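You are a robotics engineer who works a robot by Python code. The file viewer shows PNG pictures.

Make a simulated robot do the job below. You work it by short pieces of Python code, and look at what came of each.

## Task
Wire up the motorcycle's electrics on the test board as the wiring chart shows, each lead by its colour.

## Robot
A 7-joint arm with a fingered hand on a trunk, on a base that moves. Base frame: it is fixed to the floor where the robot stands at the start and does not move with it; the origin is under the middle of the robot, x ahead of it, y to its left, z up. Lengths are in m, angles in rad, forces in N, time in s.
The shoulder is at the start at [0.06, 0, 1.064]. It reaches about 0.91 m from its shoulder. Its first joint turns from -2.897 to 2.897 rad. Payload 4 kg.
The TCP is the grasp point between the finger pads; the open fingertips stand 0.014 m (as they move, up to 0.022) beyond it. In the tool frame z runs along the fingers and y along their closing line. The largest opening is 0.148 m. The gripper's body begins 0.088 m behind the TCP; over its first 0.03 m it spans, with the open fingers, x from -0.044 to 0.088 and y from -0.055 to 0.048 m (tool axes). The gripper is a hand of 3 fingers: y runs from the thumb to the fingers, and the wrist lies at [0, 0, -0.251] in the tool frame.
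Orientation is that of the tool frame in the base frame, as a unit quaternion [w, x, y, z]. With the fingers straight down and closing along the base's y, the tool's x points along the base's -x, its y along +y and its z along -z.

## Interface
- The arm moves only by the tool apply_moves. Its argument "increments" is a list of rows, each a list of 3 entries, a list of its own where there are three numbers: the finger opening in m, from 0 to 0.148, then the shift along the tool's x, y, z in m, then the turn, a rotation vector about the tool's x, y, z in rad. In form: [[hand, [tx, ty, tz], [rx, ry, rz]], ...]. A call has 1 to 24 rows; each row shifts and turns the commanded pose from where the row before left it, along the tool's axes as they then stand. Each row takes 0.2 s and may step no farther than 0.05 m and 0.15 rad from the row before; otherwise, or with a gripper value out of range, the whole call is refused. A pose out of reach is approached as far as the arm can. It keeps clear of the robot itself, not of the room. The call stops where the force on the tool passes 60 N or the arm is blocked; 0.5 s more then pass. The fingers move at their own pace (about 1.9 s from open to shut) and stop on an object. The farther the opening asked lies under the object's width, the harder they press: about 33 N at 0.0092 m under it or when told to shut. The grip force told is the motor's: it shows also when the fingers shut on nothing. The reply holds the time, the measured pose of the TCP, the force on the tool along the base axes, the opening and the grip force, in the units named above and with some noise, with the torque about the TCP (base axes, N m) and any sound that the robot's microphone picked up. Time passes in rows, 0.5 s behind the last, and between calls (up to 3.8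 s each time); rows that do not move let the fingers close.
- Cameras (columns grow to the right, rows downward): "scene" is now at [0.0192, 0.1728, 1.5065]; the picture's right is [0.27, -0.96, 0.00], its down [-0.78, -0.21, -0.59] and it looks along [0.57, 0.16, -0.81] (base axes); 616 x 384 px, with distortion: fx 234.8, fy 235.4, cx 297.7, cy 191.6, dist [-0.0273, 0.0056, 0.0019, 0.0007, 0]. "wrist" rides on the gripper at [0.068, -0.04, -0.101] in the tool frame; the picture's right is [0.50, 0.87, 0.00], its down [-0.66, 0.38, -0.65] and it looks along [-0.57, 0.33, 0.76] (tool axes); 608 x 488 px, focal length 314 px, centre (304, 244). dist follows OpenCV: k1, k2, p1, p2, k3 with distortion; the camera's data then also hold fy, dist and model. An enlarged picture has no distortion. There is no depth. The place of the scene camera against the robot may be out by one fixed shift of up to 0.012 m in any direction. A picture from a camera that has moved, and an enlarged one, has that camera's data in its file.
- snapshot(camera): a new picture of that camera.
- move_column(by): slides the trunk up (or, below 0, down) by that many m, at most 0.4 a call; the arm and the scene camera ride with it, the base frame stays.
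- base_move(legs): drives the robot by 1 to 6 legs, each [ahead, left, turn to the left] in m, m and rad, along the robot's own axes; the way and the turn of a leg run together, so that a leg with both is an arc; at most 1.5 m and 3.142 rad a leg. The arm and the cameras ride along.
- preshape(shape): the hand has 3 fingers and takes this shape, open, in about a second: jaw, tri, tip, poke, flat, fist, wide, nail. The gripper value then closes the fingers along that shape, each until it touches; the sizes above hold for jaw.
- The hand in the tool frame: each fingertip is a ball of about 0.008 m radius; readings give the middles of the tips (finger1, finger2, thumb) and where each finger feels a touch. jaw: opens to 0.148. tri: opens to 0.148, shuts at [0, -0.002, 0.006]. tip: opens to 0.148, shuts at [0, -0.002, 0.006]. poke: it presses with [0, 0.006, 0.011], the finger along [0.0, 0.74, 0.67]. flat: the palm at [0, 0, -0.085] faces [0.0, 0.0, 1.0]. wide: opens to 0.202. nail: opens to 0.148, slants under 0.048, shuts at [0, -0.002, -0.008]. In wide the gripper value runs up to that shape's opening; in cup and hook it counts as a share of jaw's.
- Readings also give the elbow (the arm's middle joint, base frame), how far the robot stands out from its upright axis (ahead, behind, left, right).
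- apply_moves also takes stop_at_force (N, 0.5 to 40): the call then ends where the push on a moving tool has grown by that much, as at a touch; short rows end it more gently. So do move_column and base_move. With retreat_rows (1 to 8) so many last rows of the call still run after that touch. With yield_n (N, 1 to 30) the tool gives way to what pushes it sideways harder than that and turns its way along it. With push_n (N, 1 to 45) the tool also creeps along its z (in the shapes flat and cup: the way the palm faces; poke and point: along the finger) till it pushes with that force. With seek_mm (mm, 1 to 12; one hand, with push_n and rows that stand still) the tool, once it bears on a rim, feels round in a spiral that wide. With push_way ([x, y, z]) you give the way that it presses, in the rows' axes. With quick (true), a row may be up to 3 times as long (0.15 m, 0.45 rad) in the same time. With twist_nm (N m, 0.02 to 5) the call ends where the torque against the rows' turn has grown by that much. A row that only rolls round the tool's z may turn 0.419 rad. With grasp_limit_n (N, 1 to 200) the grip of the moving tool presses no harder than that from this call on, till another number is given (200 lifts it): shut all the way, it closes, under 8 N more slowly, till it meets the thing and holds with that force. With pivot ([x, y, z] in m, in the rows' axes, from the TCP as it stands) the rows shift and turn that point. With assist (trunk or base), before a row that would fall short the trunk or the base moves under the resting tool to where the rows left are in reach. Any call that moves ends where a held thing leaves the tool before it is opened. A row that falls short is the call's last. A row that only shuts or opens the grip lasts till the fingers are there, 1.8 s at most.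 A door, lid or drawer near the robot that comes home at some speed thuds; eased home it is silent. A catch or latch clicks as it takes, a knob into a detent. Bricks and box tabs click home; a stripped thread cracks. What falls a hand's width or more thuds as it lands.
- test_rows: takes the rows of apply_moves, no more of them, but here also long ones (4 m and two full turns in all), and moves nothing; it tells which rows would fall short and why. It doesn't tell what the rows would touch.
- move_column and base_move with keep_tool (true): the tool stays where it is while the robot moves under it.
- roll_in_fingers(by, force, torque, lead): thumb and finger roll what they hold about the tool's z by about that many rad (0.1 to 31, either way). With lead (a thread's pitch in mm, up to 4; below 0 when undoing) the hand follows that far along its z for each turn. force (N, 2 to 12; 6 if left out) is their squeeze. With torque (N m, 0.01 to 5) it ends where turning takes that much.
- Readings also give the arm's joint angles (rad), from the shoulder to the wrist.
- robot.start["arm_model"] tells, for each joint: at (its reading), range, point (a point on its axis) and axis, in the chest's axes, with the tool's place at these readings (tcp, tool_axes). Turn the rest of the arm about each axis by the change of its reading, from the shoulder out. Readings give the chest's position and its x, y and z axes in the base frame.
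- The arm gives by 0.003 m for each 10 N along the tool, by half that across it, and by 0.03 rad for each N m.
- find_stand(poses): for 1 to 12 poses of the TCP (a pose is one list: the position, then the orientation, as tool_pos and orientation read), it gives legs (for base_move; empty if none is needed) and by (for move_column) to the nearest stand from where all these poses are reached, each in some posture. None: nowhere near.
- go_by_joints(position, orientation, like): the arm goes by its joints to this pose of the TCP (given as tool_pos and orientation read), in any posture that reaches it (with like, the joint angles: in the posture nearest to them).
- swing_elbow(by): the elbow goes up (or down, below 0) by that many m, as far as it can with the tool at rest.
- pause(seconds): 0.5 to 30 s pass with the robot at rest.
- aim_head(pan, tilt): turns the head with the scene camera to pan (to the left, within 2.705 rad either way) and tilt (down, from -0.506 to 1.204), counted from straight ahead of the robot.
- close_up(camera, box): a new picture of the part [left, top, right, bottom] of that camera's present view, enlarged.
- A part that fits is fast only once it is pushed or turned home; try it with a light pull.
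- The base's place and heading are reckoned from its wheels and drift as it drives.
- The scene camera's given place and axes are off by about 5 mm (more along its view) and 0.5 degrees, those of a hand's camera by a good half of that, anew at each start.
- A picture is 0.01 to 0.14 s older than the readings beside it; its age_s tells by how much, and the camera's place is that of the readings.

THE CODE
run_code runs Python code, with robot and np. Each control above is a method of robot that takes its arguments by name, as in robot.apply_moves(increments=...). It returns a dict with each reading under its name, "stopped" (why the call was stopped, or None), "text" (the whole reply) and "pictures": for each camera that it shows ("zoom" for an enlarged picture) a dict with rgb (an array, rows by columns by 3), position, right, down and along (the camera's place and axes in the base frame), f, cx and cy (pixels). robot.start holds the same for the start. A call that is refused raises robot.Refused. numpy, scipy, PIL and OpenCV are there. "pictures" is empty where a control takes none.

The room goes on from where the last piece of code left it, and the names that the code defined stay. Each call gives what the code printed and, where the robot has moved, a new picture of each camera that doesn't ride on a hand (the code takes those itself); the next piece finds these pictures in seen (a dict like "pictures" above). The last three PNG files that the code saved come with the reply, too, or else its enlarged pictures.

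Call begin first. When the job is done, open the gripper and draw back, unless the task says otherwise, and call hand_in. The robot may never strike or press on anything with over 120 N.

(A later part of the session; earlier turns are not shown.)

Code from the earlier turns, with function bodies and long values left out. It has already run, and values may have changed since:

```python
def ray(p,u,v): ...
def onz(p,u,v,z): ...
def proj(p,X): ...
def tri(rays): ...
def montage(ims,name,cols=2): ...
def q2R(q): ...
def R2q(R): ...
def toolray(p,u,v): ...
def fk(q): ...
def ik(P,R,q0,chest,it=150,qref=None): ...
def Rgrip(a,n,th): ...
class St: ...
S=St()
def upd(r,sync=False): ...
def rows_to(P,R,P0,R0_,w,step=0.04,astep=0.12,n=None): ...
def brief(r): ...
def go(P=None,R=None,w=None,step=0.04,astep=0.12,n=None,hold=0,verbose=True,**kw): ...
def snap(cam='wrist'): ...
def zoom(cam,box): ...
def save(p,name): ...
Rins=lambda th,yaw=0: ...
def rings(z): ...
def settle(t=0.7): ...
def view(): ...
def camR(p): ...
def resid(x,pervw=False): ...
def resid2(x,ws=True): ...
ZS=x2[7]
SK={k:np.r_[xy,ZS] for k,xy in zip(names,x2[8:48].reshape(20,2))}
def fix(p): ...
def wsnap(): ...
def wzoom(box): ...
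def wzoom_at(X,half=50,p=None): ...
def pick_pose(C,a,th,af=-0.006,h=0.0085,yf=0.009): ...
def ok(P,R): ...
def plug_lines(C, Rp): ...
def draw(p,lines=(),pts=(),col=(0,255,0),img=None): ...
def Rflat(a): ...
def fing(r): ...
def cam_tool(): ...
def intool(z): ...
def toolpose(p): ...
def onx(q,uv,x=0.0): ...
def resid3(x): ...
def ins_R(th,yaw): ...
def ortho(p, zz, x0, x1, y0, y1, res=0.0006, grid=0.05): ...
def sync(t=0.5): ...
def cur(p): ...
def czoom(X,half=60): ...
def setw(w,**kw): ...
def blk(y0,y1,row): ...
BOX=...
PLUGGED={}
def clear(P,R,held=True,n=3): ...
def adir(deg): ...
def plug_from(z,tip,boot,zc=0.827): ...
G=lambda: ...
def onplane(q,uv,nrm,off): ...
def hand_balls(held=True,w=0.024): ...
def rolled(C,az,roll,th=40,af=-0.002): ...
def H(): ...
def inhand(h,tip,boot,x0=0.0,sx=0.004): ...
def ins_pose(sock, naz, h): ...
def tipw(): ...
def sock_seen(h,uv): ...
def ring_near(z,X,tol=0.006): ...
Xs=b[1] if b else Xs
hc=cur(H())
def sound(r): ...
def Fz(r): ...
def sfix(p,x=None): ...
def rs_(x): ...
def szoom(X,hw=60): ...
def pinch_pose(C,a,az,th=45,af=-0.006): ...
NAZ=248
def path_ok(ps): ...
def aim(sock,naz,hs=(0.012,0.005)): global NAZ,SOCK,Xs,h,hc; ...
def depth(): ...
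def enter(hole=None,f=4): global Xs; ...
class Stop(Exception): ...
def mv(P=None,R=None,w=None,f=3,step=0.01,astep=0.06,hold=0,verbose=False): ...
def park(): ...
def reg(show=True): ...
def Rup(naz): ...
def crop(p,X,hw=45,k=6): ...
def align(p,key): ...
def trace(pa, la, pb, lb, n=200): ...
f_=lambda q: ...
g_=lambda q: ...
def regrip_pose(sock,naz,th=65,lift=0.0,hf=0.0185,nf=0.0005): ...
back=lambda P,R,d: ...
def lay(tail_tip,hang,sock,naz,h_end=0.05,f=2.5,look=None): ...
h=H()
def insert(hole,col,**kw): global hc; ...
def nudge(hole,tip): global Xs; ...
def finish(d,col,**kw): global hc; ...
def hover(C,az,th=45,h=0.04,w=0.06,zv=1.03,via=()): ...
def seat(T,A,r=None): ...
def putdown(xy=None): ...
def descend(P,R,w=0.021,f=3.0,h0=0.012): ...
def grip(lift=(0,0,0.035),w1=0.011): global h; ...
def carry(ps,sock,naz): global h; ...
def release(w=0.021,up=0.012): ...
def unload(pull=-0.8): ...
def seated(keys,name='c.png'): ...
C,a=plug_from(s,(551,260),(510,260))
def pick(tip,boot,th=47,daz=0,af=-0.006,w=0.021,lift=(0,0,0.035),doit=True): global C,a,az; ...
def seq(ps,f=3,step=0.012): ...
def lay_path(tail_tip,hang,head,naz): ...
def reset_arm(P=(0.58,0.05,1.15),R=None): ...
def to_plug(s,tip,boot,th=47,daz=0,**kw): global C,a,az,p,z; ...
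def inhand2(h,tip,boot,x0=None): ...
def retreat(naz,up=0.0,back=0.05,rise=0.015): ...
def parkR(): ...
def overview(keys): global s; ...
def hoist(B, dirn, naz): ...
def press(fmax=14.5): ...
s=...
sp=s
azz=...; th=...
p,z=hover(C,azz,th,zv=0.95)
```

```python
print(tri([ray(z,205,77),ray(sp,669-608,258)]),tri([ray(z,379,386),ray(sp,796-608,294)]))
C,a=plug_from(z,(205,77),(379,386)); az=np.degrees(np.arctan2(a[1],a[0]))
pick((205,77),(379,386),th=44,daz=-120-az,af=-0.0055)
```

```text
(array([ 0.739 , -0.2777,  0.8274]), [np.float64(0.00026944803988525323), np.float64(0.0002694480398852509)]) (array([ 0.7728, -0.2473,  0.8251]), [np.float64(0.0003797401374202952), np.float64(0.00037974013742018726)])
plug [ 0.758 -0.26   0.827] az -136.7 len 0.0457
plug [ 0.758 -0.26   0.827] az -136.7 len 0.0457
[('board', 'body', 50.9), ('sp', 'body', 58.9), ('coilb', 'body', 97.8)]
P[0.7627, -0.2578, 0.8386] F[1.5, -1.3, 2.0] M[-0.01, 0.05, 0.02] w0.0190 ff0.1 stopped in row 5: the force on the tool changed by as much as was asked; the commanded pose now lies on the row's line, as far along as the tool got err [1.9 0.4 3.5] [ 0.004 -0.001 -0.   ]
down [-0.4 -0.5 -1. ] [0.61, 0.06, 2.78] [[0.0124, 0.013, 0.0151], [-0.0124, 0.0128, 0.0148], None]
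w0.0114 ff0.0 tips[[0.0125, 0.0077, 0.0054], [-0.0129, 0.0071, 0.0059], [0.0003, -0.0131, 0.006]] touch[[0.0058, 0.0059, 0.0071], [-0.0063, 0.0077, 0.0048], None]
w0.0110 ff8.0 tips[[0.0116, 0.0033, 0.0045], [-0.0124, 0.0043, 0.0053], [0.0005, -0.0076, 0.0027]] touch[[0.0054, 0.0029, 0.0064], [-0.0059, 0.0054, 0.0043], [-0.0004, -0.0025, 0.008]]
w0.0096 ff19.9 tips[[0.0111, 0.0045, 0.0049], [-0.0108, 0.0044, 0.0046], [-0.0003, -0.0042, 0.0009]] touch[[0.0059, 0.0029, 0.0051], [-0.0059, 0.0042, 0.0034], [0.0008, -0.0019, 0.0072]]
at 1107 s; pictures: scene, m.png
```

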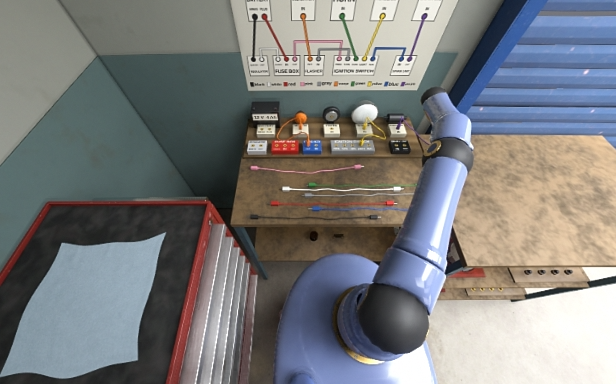

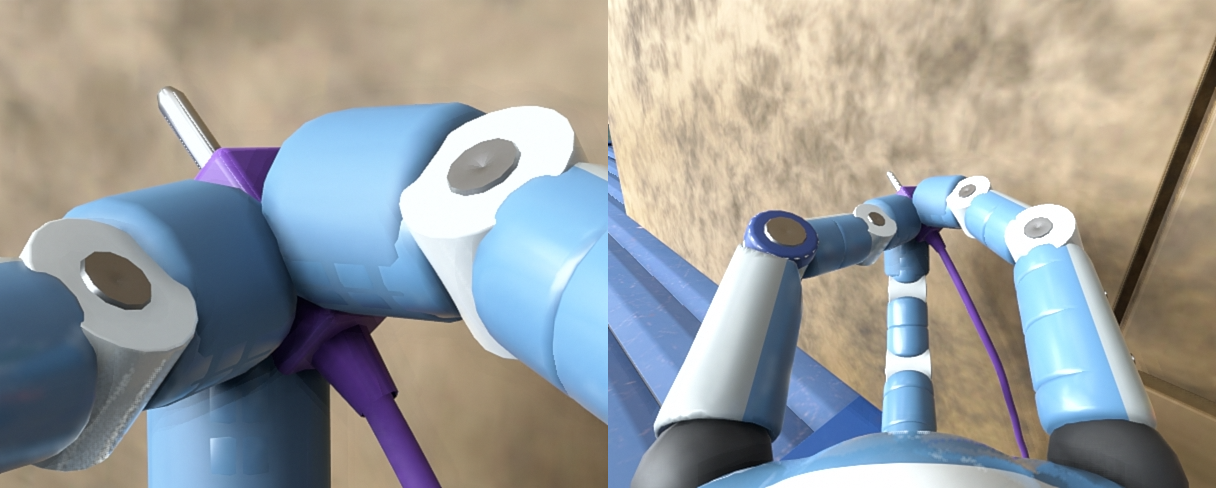

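```python
inhand.__defaults__=(0.0,0.008)
T,A=inhand2(h,(165,90),(378,406))
carry([ins_pose([0.76,-0.22,ZS],232,0.06),ins_pose([0.80,-0.13,ZS],222,0.06)],'spout',215)
```

```text
tip [ 0.0032 -0.0132  0.0309] axis [ 0.1017 -0.6527  0.7508] len 0.0456 theta 49.0 skew 5.8 finger behind front 0.0177
f1 behind front 16.3  n 5.5 | f2 behind front 18.7  n 3.2 | th behind front 14.8  n 13.2 | 
clear [('sp', 'th0', 6.8), ('board', 'th1', 27.1), ('coilb', 'f20', 56.1)]
[1.241, 1.168, 1.136, 1.314, -0.421, 0.812, -1.182]
at 1121 s; pictures: scene, m.png
```

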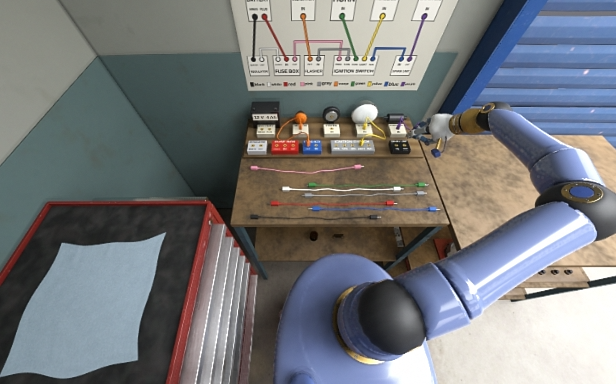

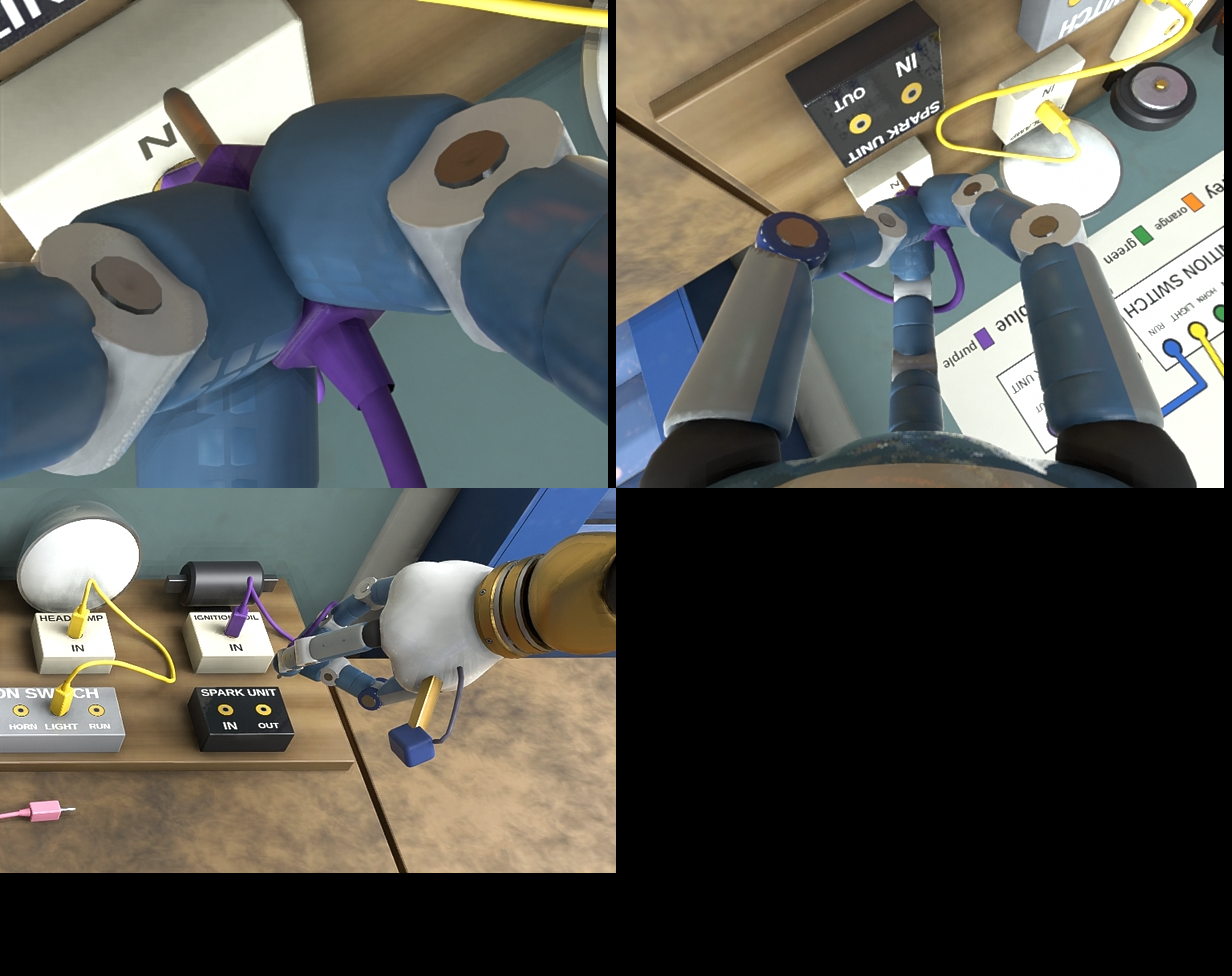

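```python
T,A=inhand2(h,(170,89),(376,399))
aim('spout',215); print(S.r['elbow'])
```

```text
tip [ 0.0027 -0.0124  0.0328] axis [ 0.0878 -0.629   0.7724] len 0.0456 theta 50.8 skew 5.0 finger behind front 0.0186
f1 behind front 14.9  n 8.2 | f2 behind front 18.0  n 4.8 | th behind front 16.2  n 12.0 | 
h 0.012 ring [ 0.9 -0.6  0. ] tip-ring [ 0.1  1.9 10.8]
h 0.005 ring [ 1.1 -0.4  0. ] tip-ring [-1.  -1.3  4.9]
tip-ring [0.4 0.  5.3] [ 0.002  0.    -1.   ]
[0.3994, -0.1388, 1.1752]
at 1125 s; pictures: scene, m.png
```

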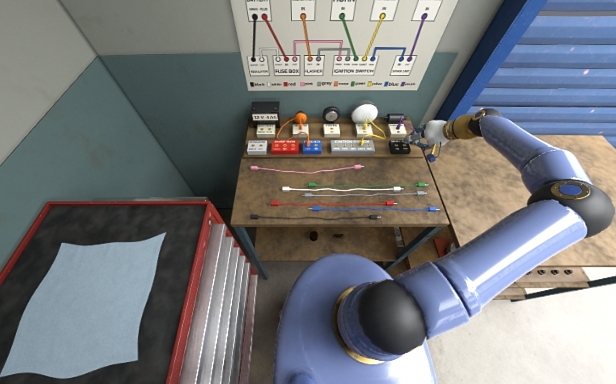

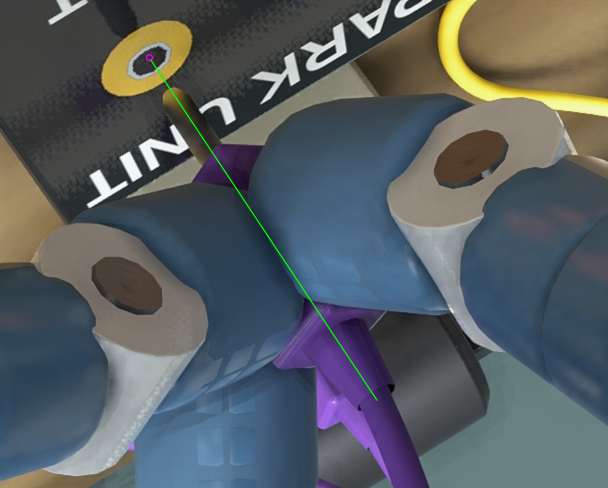

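```python
finish(enter((149,62)),'purple')
```

```text
enter depth 3.0 [-1.45, -0.66, 2.83] []
at 1128 s; pictures: scene, m.png
```

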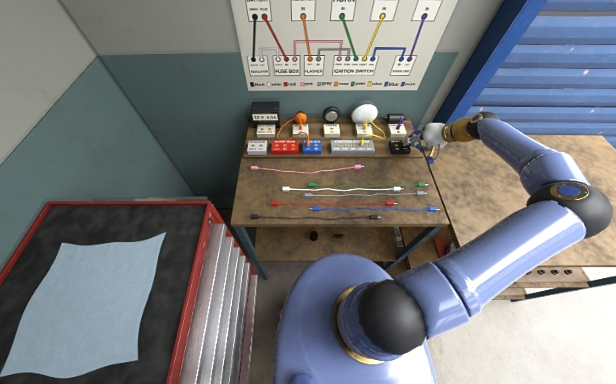

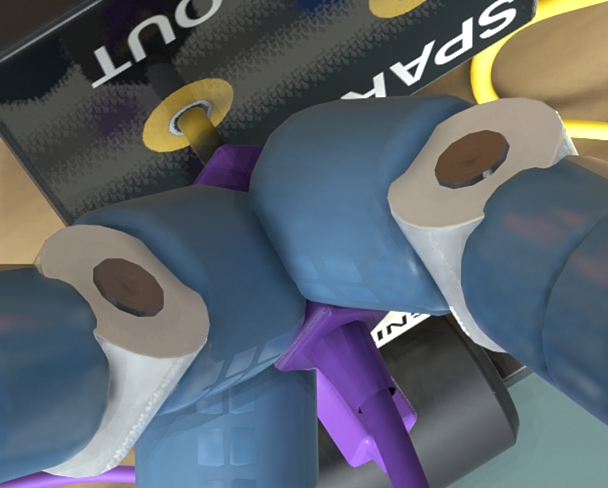

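```python
finish(3.5,'purple')
```

```text
6.3:2.4 6.7:3.6 7.6:5.8 8.3:6.7 10.2:8.6 9.8:10.5 14.0:8.4(heard: snap) 13.7:8.0 14.2:11.0 [-1.94, -1.16, 11.0]
pull: depth 13.3 [-1.45, 0.04, -1.83] []
open [0.37, 1.09, 5.18] [None, None, [0.0054, -0.0179, 0.0135]] []
[]
at 1148 s; pictures: scene, m.png
```

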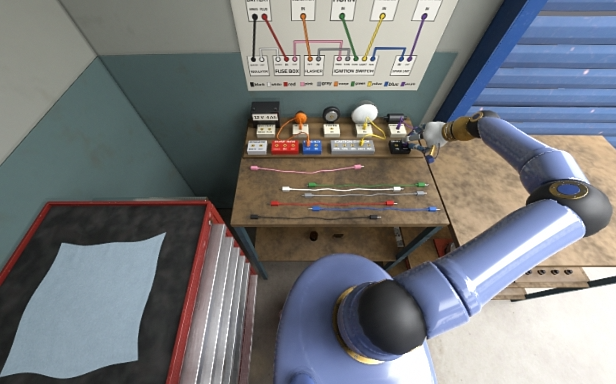

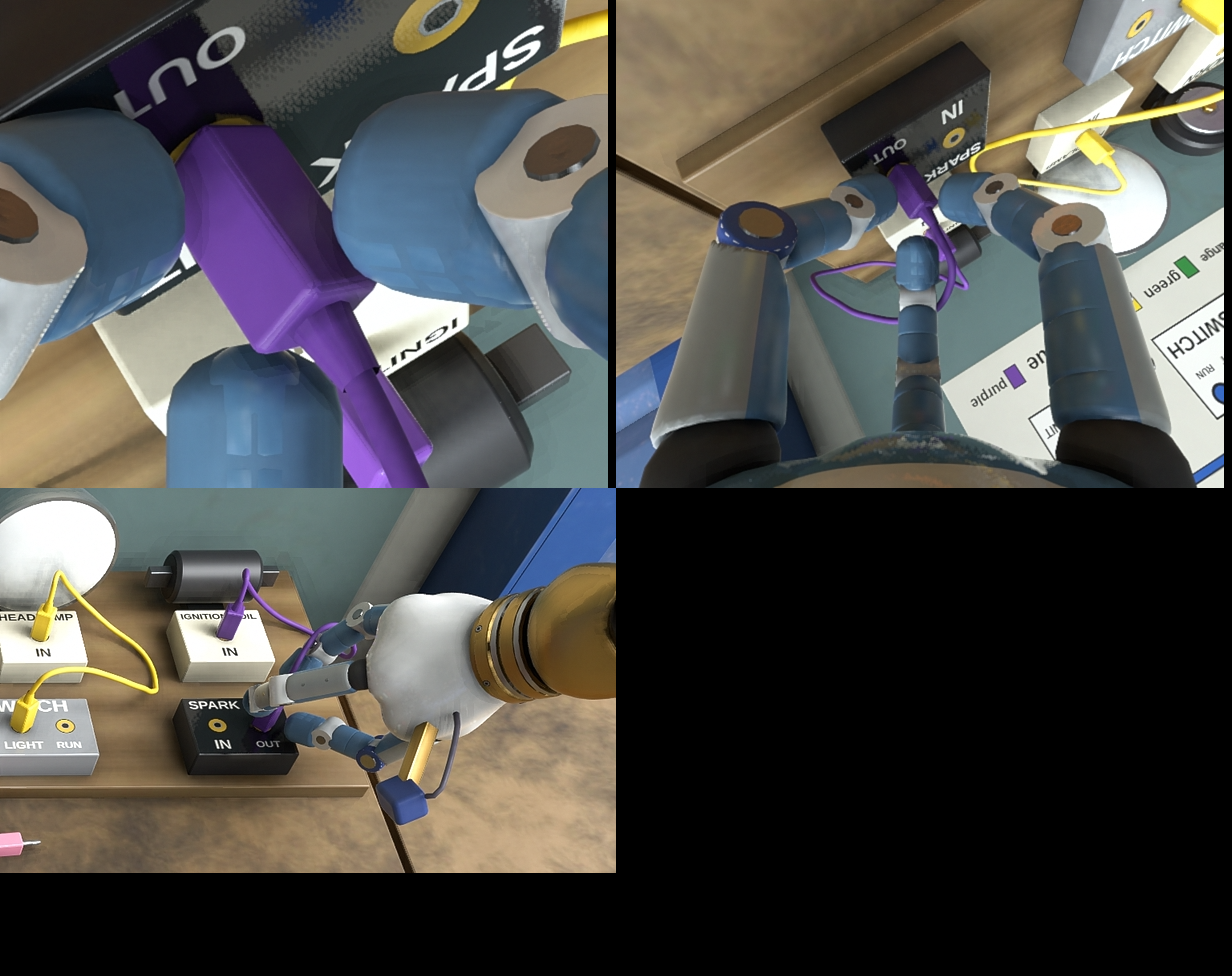

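```python
def parkR():
    mv([0.60,-0.10,1.12],Rins(70,55),step=0.03,astep=0.1,f=4); sync(); print(S.r['joint angles'])
    if abs(S.r['joint angles'][2])>0.9: reset_arm((0.56,-0.12,1.14),Rins(70,55))
try: retreat(215,rise=0.003); overview(['coil','spout'])
except Stop as e: print('STOP',e)
```

```text
[1.801, 0.625, 1.489, 1.546, -0.291, 1.44, -1.288]
None [0.852, 0.199, -0.099, 1.522, 0.349, 1.541, -1.927]
at 1168 s; pictures: scene, c.png, s.png
```

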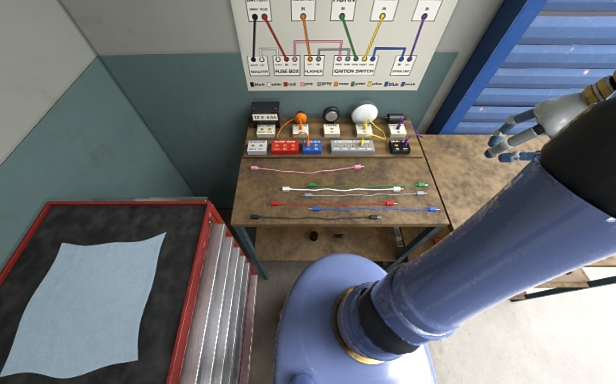

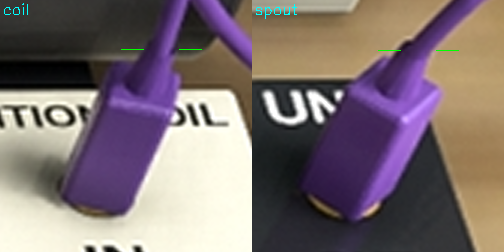

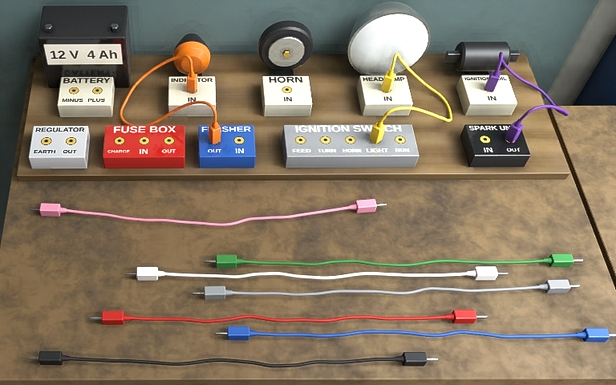

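```python
to_plug(s,(584,261),(544,261),daz=-5)
```

```text
plug [ 0.6803 -0.1204  0.827 ] az -89.9 len 0.0459
clear [('board', 'f21', 79.0), ('sp', 'f21', 81.2), ('plug_spout', 'f21', 95.7)] [('board', 'f21', 68.7), ('sp', 'f21', 80.2), ('plug_spout', 'f21', 100.4)]
[0.131, 0.689, -0.087, 1.878, -1.126, 0.866, -0.782]
at 1182 s; pictures: scene, m.png
```

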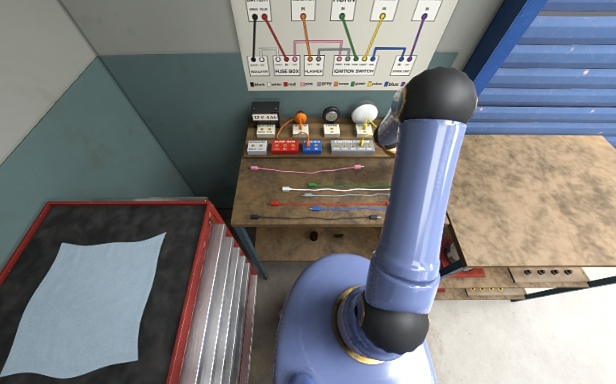

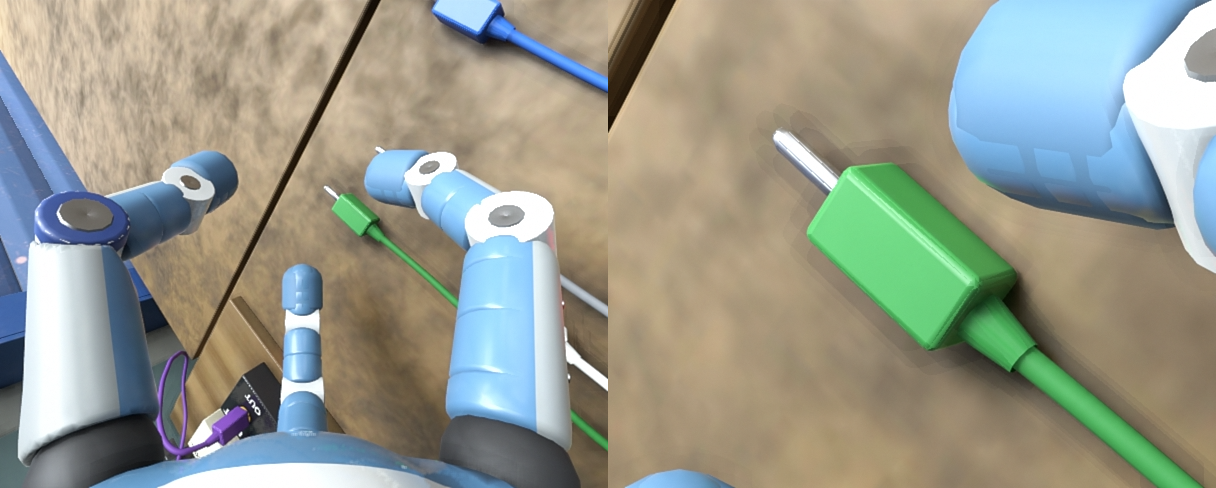

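```python
def addplug(name,uv,pic=None):
    c=onz(pic or s,*uv,0.828); BOX['t_'+name]=(np.r_[c[:2]-[0.006,0.012],0.8],np.r_[c[:2]+[0.006,0.012],0.833]); print(name,c)
def rmplugs():
    for k in [k for k in BOX if k.startswith('t_')]: del BOX[k]
addplug('greyR',(559,287)); addplug('whiteR',(487,273))
C,a=plug_from(z,(169,133),(416,358)); az=np.degrees(np.arctan2(a[1],a[0]))
for d in (0,-8,-15):
    for th in (47,40): print(d,th,clear(*pinch_pose(C,a,az+d,th),0.02,n=2))
```

```text
greyR [ 0.6443 -0.1073  0.828 ]
whiteR [ 0.6629 -0.0308  0.828 ]
plug [ 0.6815 -0.1199  0.827 ] az -89.5 len 0.0454
0 47 [('t_greyR', 'f10', -7.3), ('t_whiteR', 'f12', 24.6)]
0 40 [('t_greyR', 'f10', -5.2), ('t_whiteR', 'f11', 30.3)]
-8 47 [('t_greyR', 'f10', -4.1), ('t_whiteR', 'f12', 18.4)]
-8 40 [('t_greyR', 'f10', -3.5), ('t_whiteR', 'f11', 23.6)]
-15 47 [('t_greyR', 'f10', -0.3), ('t_whiteR', 'f11', 13.2)]
-15 40 [('t_greyR', 'f10', -0.3), ('t_whiteR', 'f11', 18.8)]
at 1182 s; pictures: none, as the robot has not moved
```

```python
def slide(C,az,roll,d,th=40):
    P,R=rolled(C,az,roll,th=th); print(clear(P,R,0.021))
    setw(0.021); mv(P+[0,0,0.015],R,step=0.01,hold=1,f=2.5); sync()
    go(P+[0,0,-0.003],R,step=0.002,stop_at_force=1.5,verbose=False); sync(); print('down',((S.P-P)*1000).round(1))
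    if S.P[2]>P[2]+0.004: raise Stop('too high')
    mv(S.P+[0,0,0.001],f=4); mv(S.P+np.array(d),step=0.002,f=4); mv(S.P+[0,0,0.02],step=0.005,f=4)
try:
    slide(C,az-3,13,[0.018,0,0]); C=C+[0.016,0,0]
    P,R=pick_pose(C,adir(az),47); mv(P+[0,0,0.04],R,w=0.06,hold=2); p=sync(); z=czoom(C,70); save(z,'m.png')
except Stop as e: print('STOP',e); save(G(),'m.png')
```

```text
[('t_greyR', 'f10', 4.3), ('t_whiteR', 'f11', 36.5), ('board', 'f21', 65.3)]
P[0.681, -0.1214, 0.8422] F[-0.8, 0.5, -0.2] M[0.0, 0.02, -0.02] w0.0197 ff0.0 stopped in row 11: the force on the tool changed by as much as was asked; the commanded pose now lies on the row's line, as far along as the tool got err [-2.8 -0.4  2.1] [-0.003 -0.004 -0.002]
down [-2.5 -0.1 -0.8]
at 1194 s; pictures: scene, m.png
```

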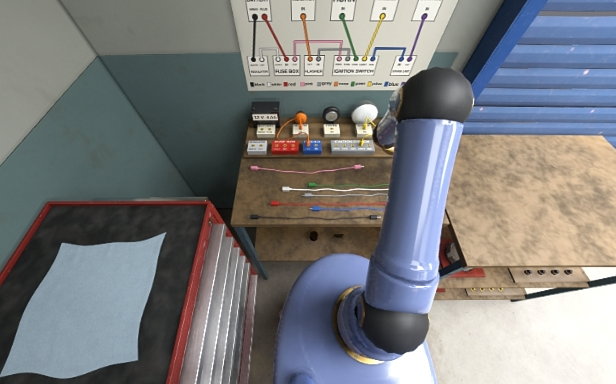

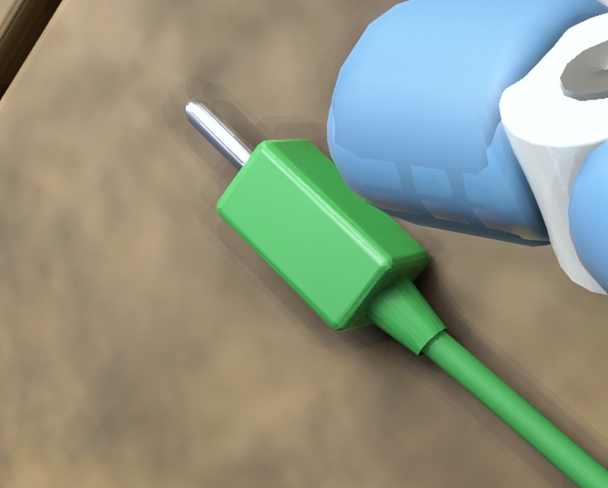

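```python
pick((189,104),(432,341),daz=-2)
```

```text
plug [ 0.6948 -0.1192  0.827 ] az -87.0 len 0.0456
[('t_greyR', 'f11', 3.0), ('t_whiteR', 'f12', 20.0), ('board', 'f21', 59.9)]
P[0.6942, -0.1146, 0.84] F[-0.1, -0.3, 2.3] M[0.02, -0.04, 0.03] w0.0202 ff0.1 stopped in row 5: the force on the tool changed by as much as was asked; the commanded pose now lies on the row's line, as far along as the tool got err [-0.3  0.3  4.8] [-0.002  0.    -0.003]
down [-0.2 -0.1 -0.3] [-0.26, -0.85, 3.23] [[0.0155, 0.0151, 0.0123], [-0.0174, 0.015, 0.0114], None]
w0.0120 ff0.0 tips[[0.0133, 0.0076, 0.0067], [-0.0119, 0.0076, 0.006], [-0.0005, -0.0134, 0.0055]] touch[[0.0056, 0.007, 0.0067], [-0.0053, 0.0075, 0.0059], None]
w0.0100 ff8.2 tips[[0.0117, 0.0036, 0.0049], [-0.0111, 0.0037, 0.005], [0.0, -0.0061, 0.0029]] touch[[0.006, 0.0038, 0.0054], [-0.0061, 0.0039, 0.0045], [-0.0007, -0.0021, 0.0074]]
w0.0101 ff20.2 tips[[0.0104, 0.0026, 0.0047], [-0.0111, 0.0037, 0.005], [0.0002, -0.0043, 0.0019]] touch[[0.0064, 0.0035, 0.0056], [-0.006, 0.0042, 0.0045], [0.0007, -0.0004, 0.0058]]
at 1209 s; pictures: scene, m.png
```

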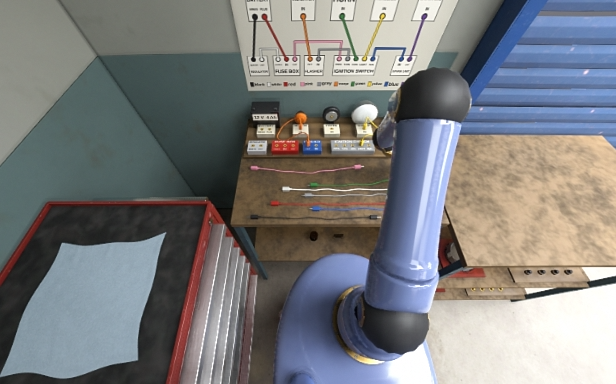

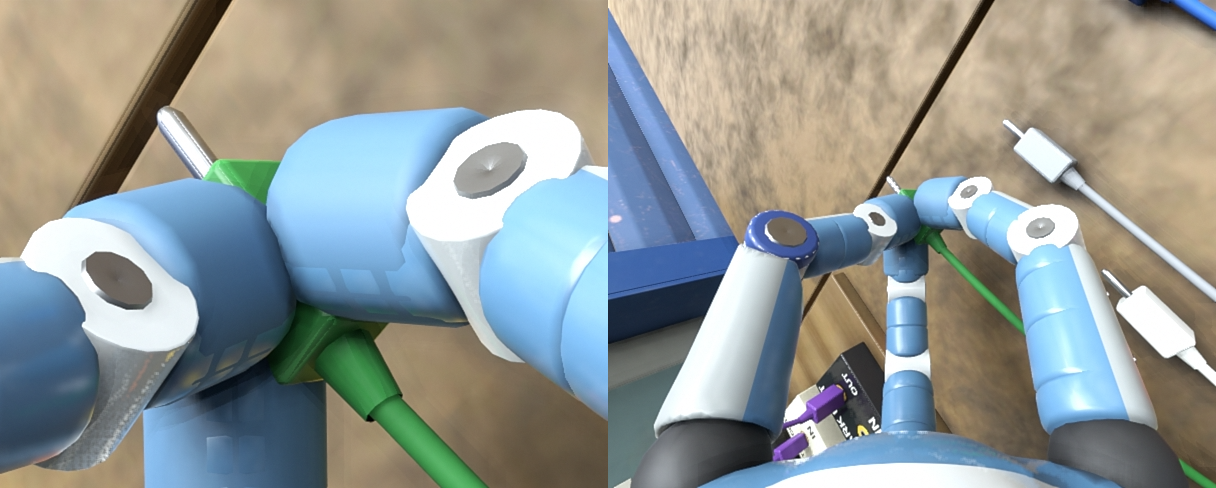

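```python
rmplugs()
T,A=inhand2(h,(162,110),(385,408))
try:
    seq(hoist([0.684,0.263],[0,-1,0],262))
    seq([ins_pose([0.68,0.10,1.19],215,0),ins_pose([0.67,0.005,1.19],172,0)],step=0.02)
except Stop as e: print('STOP',e)
robot.pause(seconds=2); p=sync(); s=szoom(tipw()+[0,0,-0.22],80); print(S.r['joint angles'])
save(s,'m.png')
```

```text
tip [ 0.0008 -0.0123  0.0307] axis [ 0.0305 -0.639   0.7686] len 0.0456 theta 50.3 skew 1.7 finger behind front 0.0169
f1 behind front 16.7  n 4.9 | f2 behind front 16.4  n 4.1 | th behind front 13.3  n 12.7 | 
[1.487, -0.38, 0.726, 1.892, 0.728, 1.014, -0.848]
at 1247 s; pictures: scene, m.png
```

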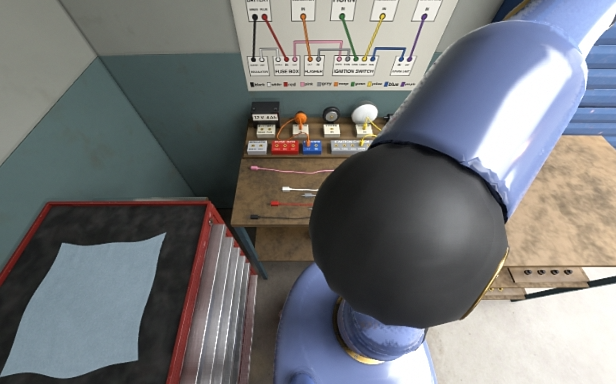

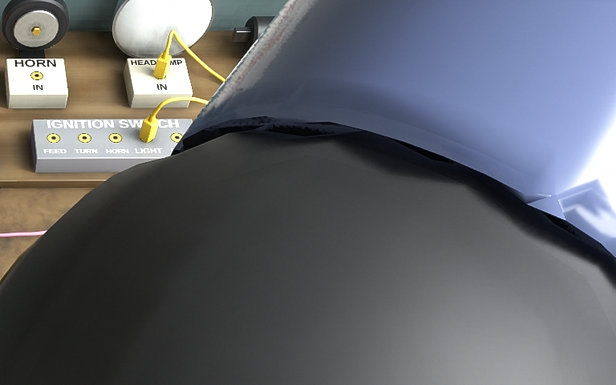

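```python
hang=np.array([0.030,0.004,-0.306]); print(S.r['elbow'])
ps=lay_path([0.70,0.0],hang,50,172)
if path_ok(ps+[ins_pose(SK['horn'],172,0.07),ins_pose(SK['horn'],172,-0.02)]):
    try:
        seq(ps[:1]); robot.pause(seconds=2); seq(ps[1:],step=0.005)
        carry([ins_pose(SK['horn']+[-0.03,-0.03,0],172,0.09)],'horn',172)
    except Stop as e: print('STOP',e)
```

```text
[0.2688, 0.2504, 1.3912]
clear [('ign', 'th1', 5.9), ('hornb', 'th0', 6.3), ('plug_flout', 'cam', 24.6)]
[2.424, -0.956, 2.169, 1.585, 1.365, 0.468, -0.764]
at 1274 s; pictures: scene, m.png
```

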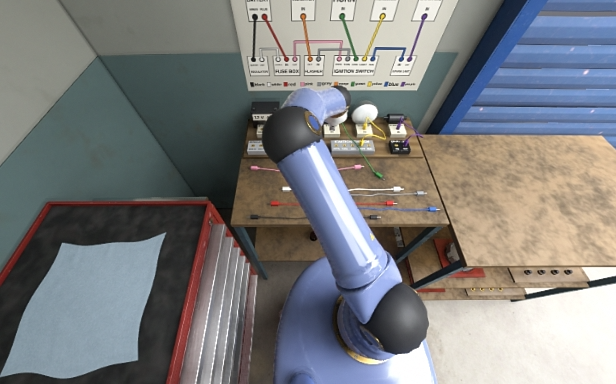

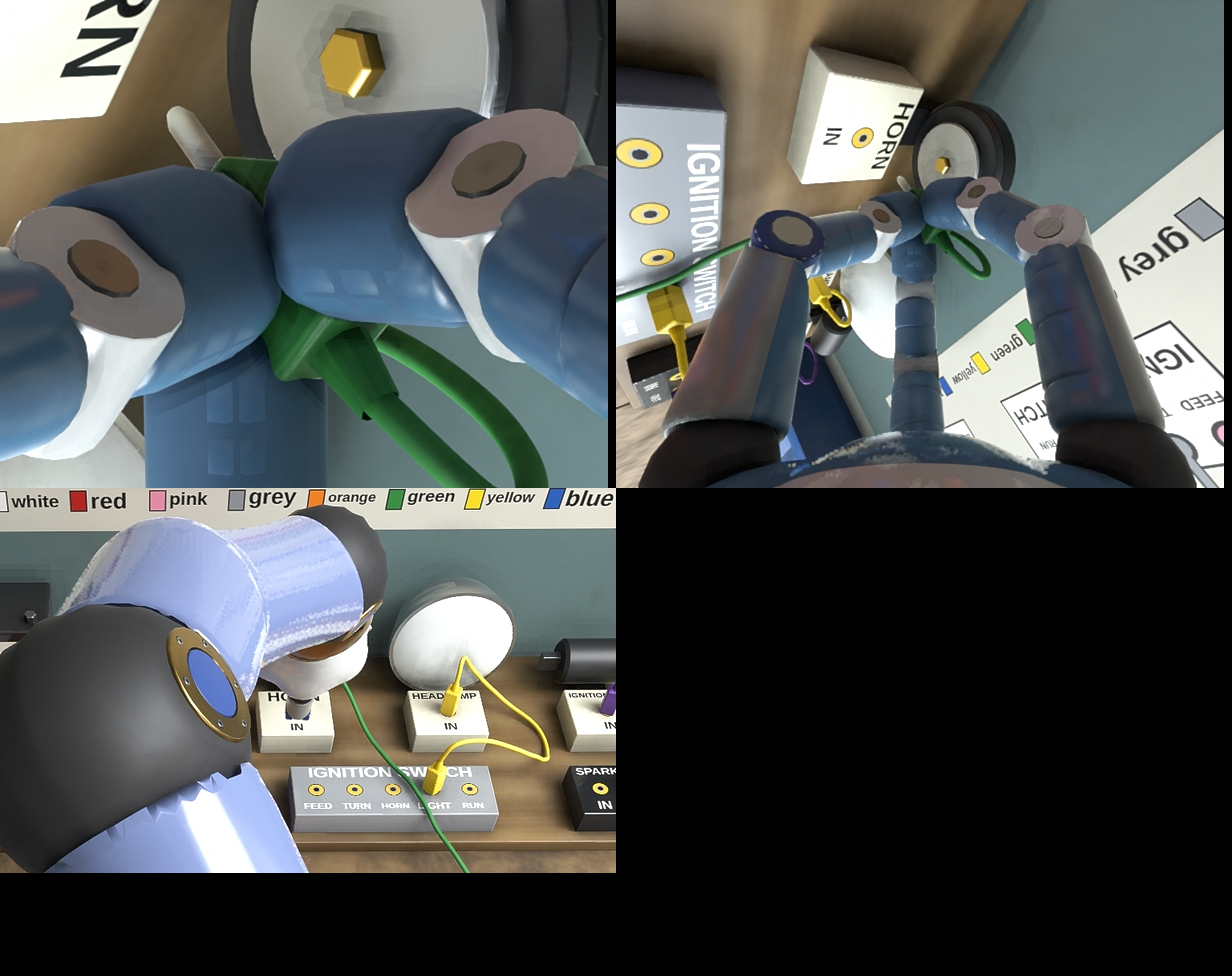

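```python
T,A=inhand2(h,(172,109),(381,408))
aim('horn',172)
```

```text
tip [ 0.0011 -0.0112  0.0316] axis [ 0.0315 -0.5986  0.8004] len 0.0456 theta 53.2 skew 1.8 finger behind front 0.0170
f1 behind front 16.8  n 4.7 | f2 behind front 17.5  n 5.1 | th behind front 11.6  n 12.7 | 
h 0.012 ring [-0.6 -0.8  0. ] tip-ring [-0.1 -2.  12. ]
h 0.005 ring [ 0.8 -0.3  0. ] tip-ring [-0.   0.6  4.4]
tip-ring [-1.4 -0.3  6.6] [-0.0007  0.0035 -1.    ]
at 1279 s; pictures: scene, m.png
```

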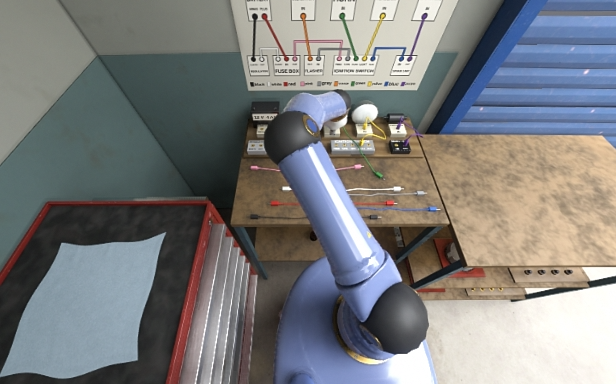

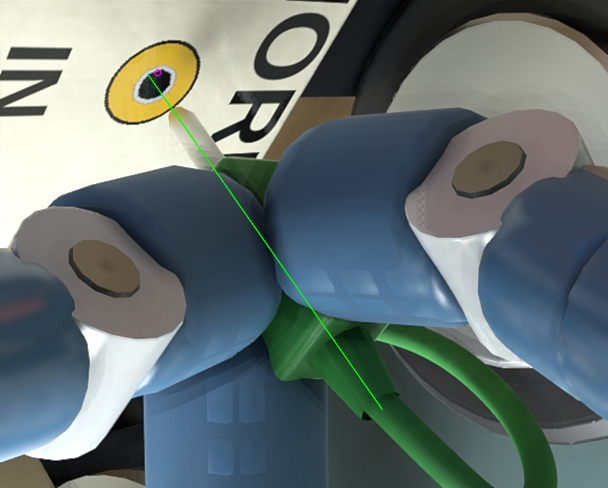

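```python
def enter(hole=None,f=4):
    global Xs
    ze=ZS+0.6*(tipw()[2]-ZS-0.005)
    if hole is not None: Xs=onz(hc,*hole,ze)
    print('shift',((Xs-tipw())*1000).round(1))
    P,R=ins_pose(Xs,NAZ,0.003); go(P,R,hold=1,verbose=False)
    r=go(P+[0,0,-0.009],R,step=0.001,stop_at_force=f,verbose=False); sync()
    print('enter depth %.1f'%depth(),Fz(S.r),sound(r)); return depth()
def finish(d,col,**kw):
    global hc
    if d>2.5 and press():
        unload(); release(**kw); PLUGGED[SOCK]=col
    else: hc=cur(H()); save(hc,'m.png')
finish(enter((155,85)),'green')
```

```text
shift [ 1.  -0.9 -5.6]
P[0.9248, 0.1802, 0.8821] F[-0.7, 1.7, 1.4] M[0.03, 0.0, 0.01] w0.0098 ff19.3 stopped in row 9: the force on the tool changed by as much as was asked; the commanded pose now lies on the row's line, as far along as the tool got err [ 0.6 -0.   1.3] [0.004 0.002 0.006]
enter depth 4.7 [-0.66, 1.6, 0.87] []
5.2:2.9 7.0:2.2 8.0:3.2 8.4:5.8 8.8:6.6 9.8:8.2 10.1:8.7 14.0:8.2 13.4:7.7(heard: snap) 13.6:8.3 16.5:11.8 [-0.45, 1.4, 11.81]
pull: depth 14.0 [-0.77, -0.31, -1.72] []
open [1.12, -0.07, 3.61] [None, None, [0.0042, -0.0172, 0.014]] []
[]
at 1311 s; pictures: scene, m.png
```

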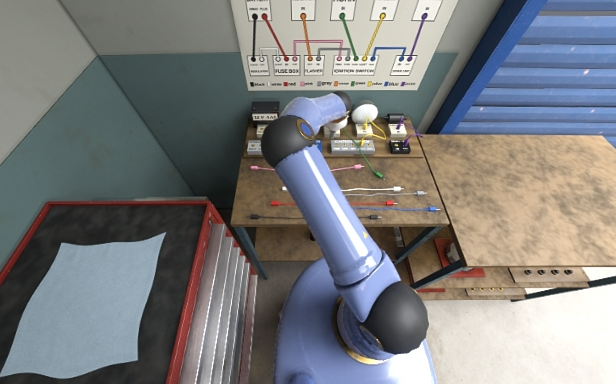

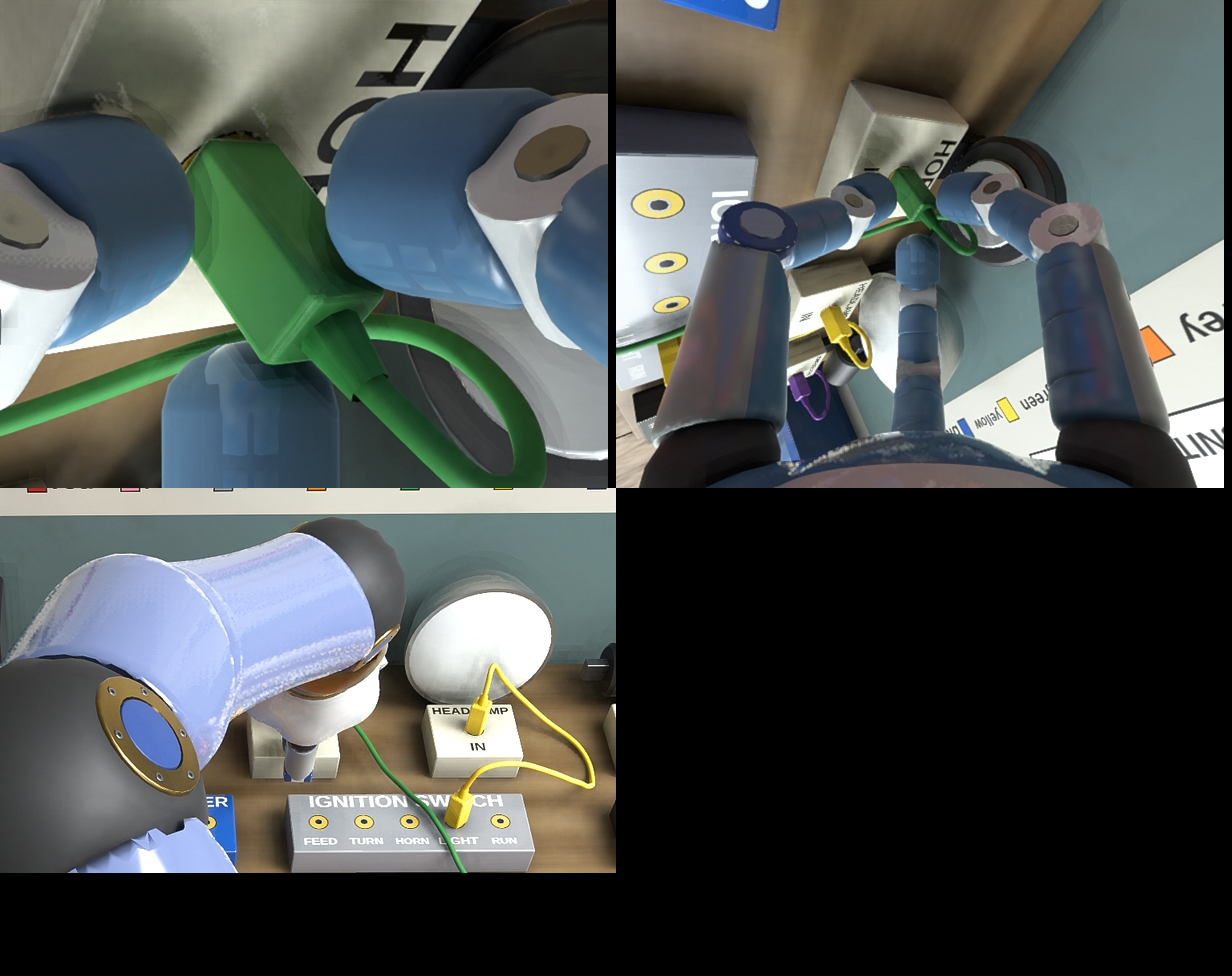

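```python
try:
    mv(S.P+0.015*adir(172)+[0,0,0.04],step=0.004,f=2); retreat(175,back=0.03,rise=0.03)
    mv([0.66,0.08,1.15],Rins(75,10),step=0.03,astep=0.1,f=4); reset_arm((0.56,-0.12,1.14),Rins(70,55))
    s=szoom([0.82,0.1,0.85],55); save(s,'s.png')
except Stop as e: print('STOP',e)
```

```text
None [0.873, 0.202, -0.077, 1.515, 0.349, 1.546, -1.93]
at 1333 s; pictures: scene, s.png
```

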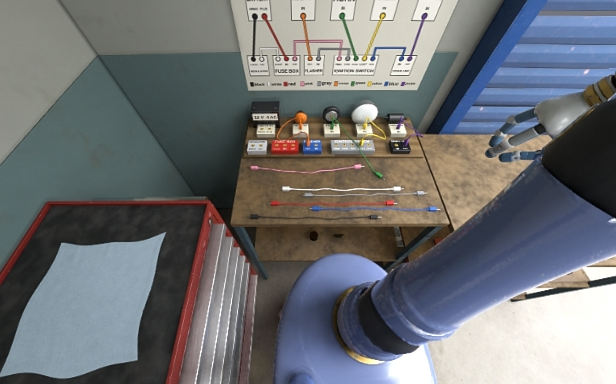

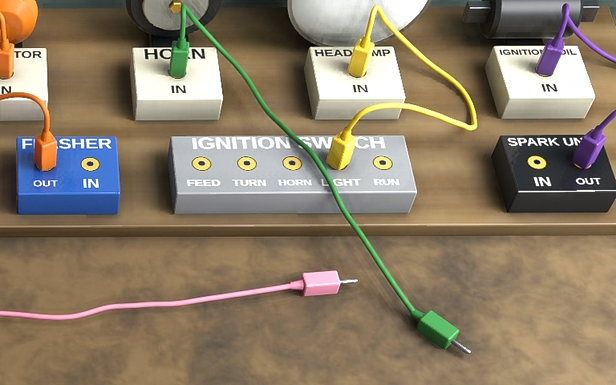

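```python
addplug('pinkR',(321,283)); to_plug(s,(471,353),(415,313),zv=0.97,th=46)
```

```text
pinkR [0.7602 0.0936 0.828 ]
plug [0.722  0.0217 0.827 ] az -136.7 len 0.0444
clear [('ign', 'f21', 31.1), ('board', 'f21', 40.4), ('t_pinkR', 'f11', 46.2)] [('board', 'f21', 13.3), ('ign', 'f22', 15.0), ('t_pinkR', 'f11', 19.6)]
[-0.016, 1.051, -0.063, 1.096, -0.482, 1.611, -0.642]
at 1349 s; pictures: scene, m.png
```

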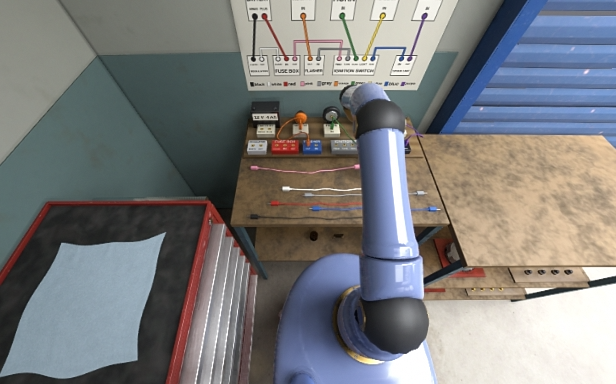

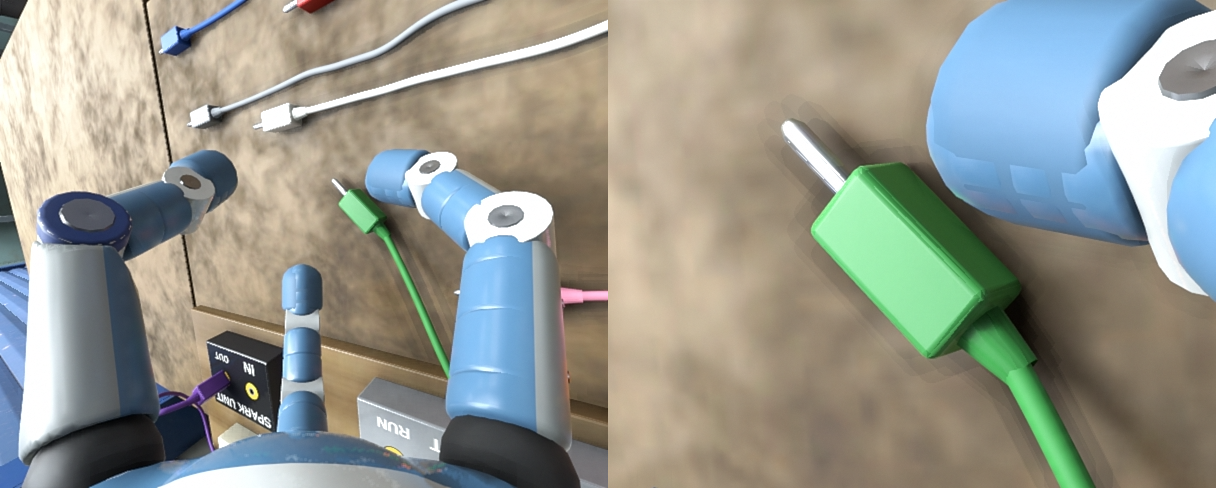

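```python
pick((178,122),(412,373),af=-0.0065)
```

```text
plug [0.724  0.0219 0.827 ] az -136.9 len 0.0457
[('board', 'f21', 11.1), ('ign', 'f22', 12.0), ('plug_light', 'body', 16.4)]
P[0.7266, 0.0248, 0.8386] F[0.1, 0.0, 2.0] M[-0.02, -0.01, -0.01] w0.0214 ff0.1 stopped in row 6: the force on the tool changed by as much as was asked; the commanded pose now lies on the row's line, as far along as the tool got err [-0.8 -0.3  3.4] [ 0.005 -0.002 -0.001]
down [-0.7 -0.6 -1.4] [-0.2, -0.6, 2.49] [[0.0129, 0.0132, 0.0142], [-0.0169, 0.015, 0.0119], None]
w0.0134 ff8.0 tips[[0.0115, 0.0031, 0.0045], [-0.0124, 0.0039, 0.0042], [0.0003, -0.0084, 0.0034]] touch[[0.0064, 0.0029, 0.0039], [-0.0062, 0.0042, 0.0037], [0.0005, -0.0025, 0.0072]]
w0.0133 ff19.9 tips[[0.0115, 0.0031, 0.0045], [-0.0102, 0.0027, 0.0036], [-0.001, -0.0048, -0.0001]] touch[[0.0064, 0.003, 0.0043], [-0.0059, 0.0029, 0.0039], [0.0012, -0.0011, 0.0051]]
at 1362 s; pictures: scene, m.png
```

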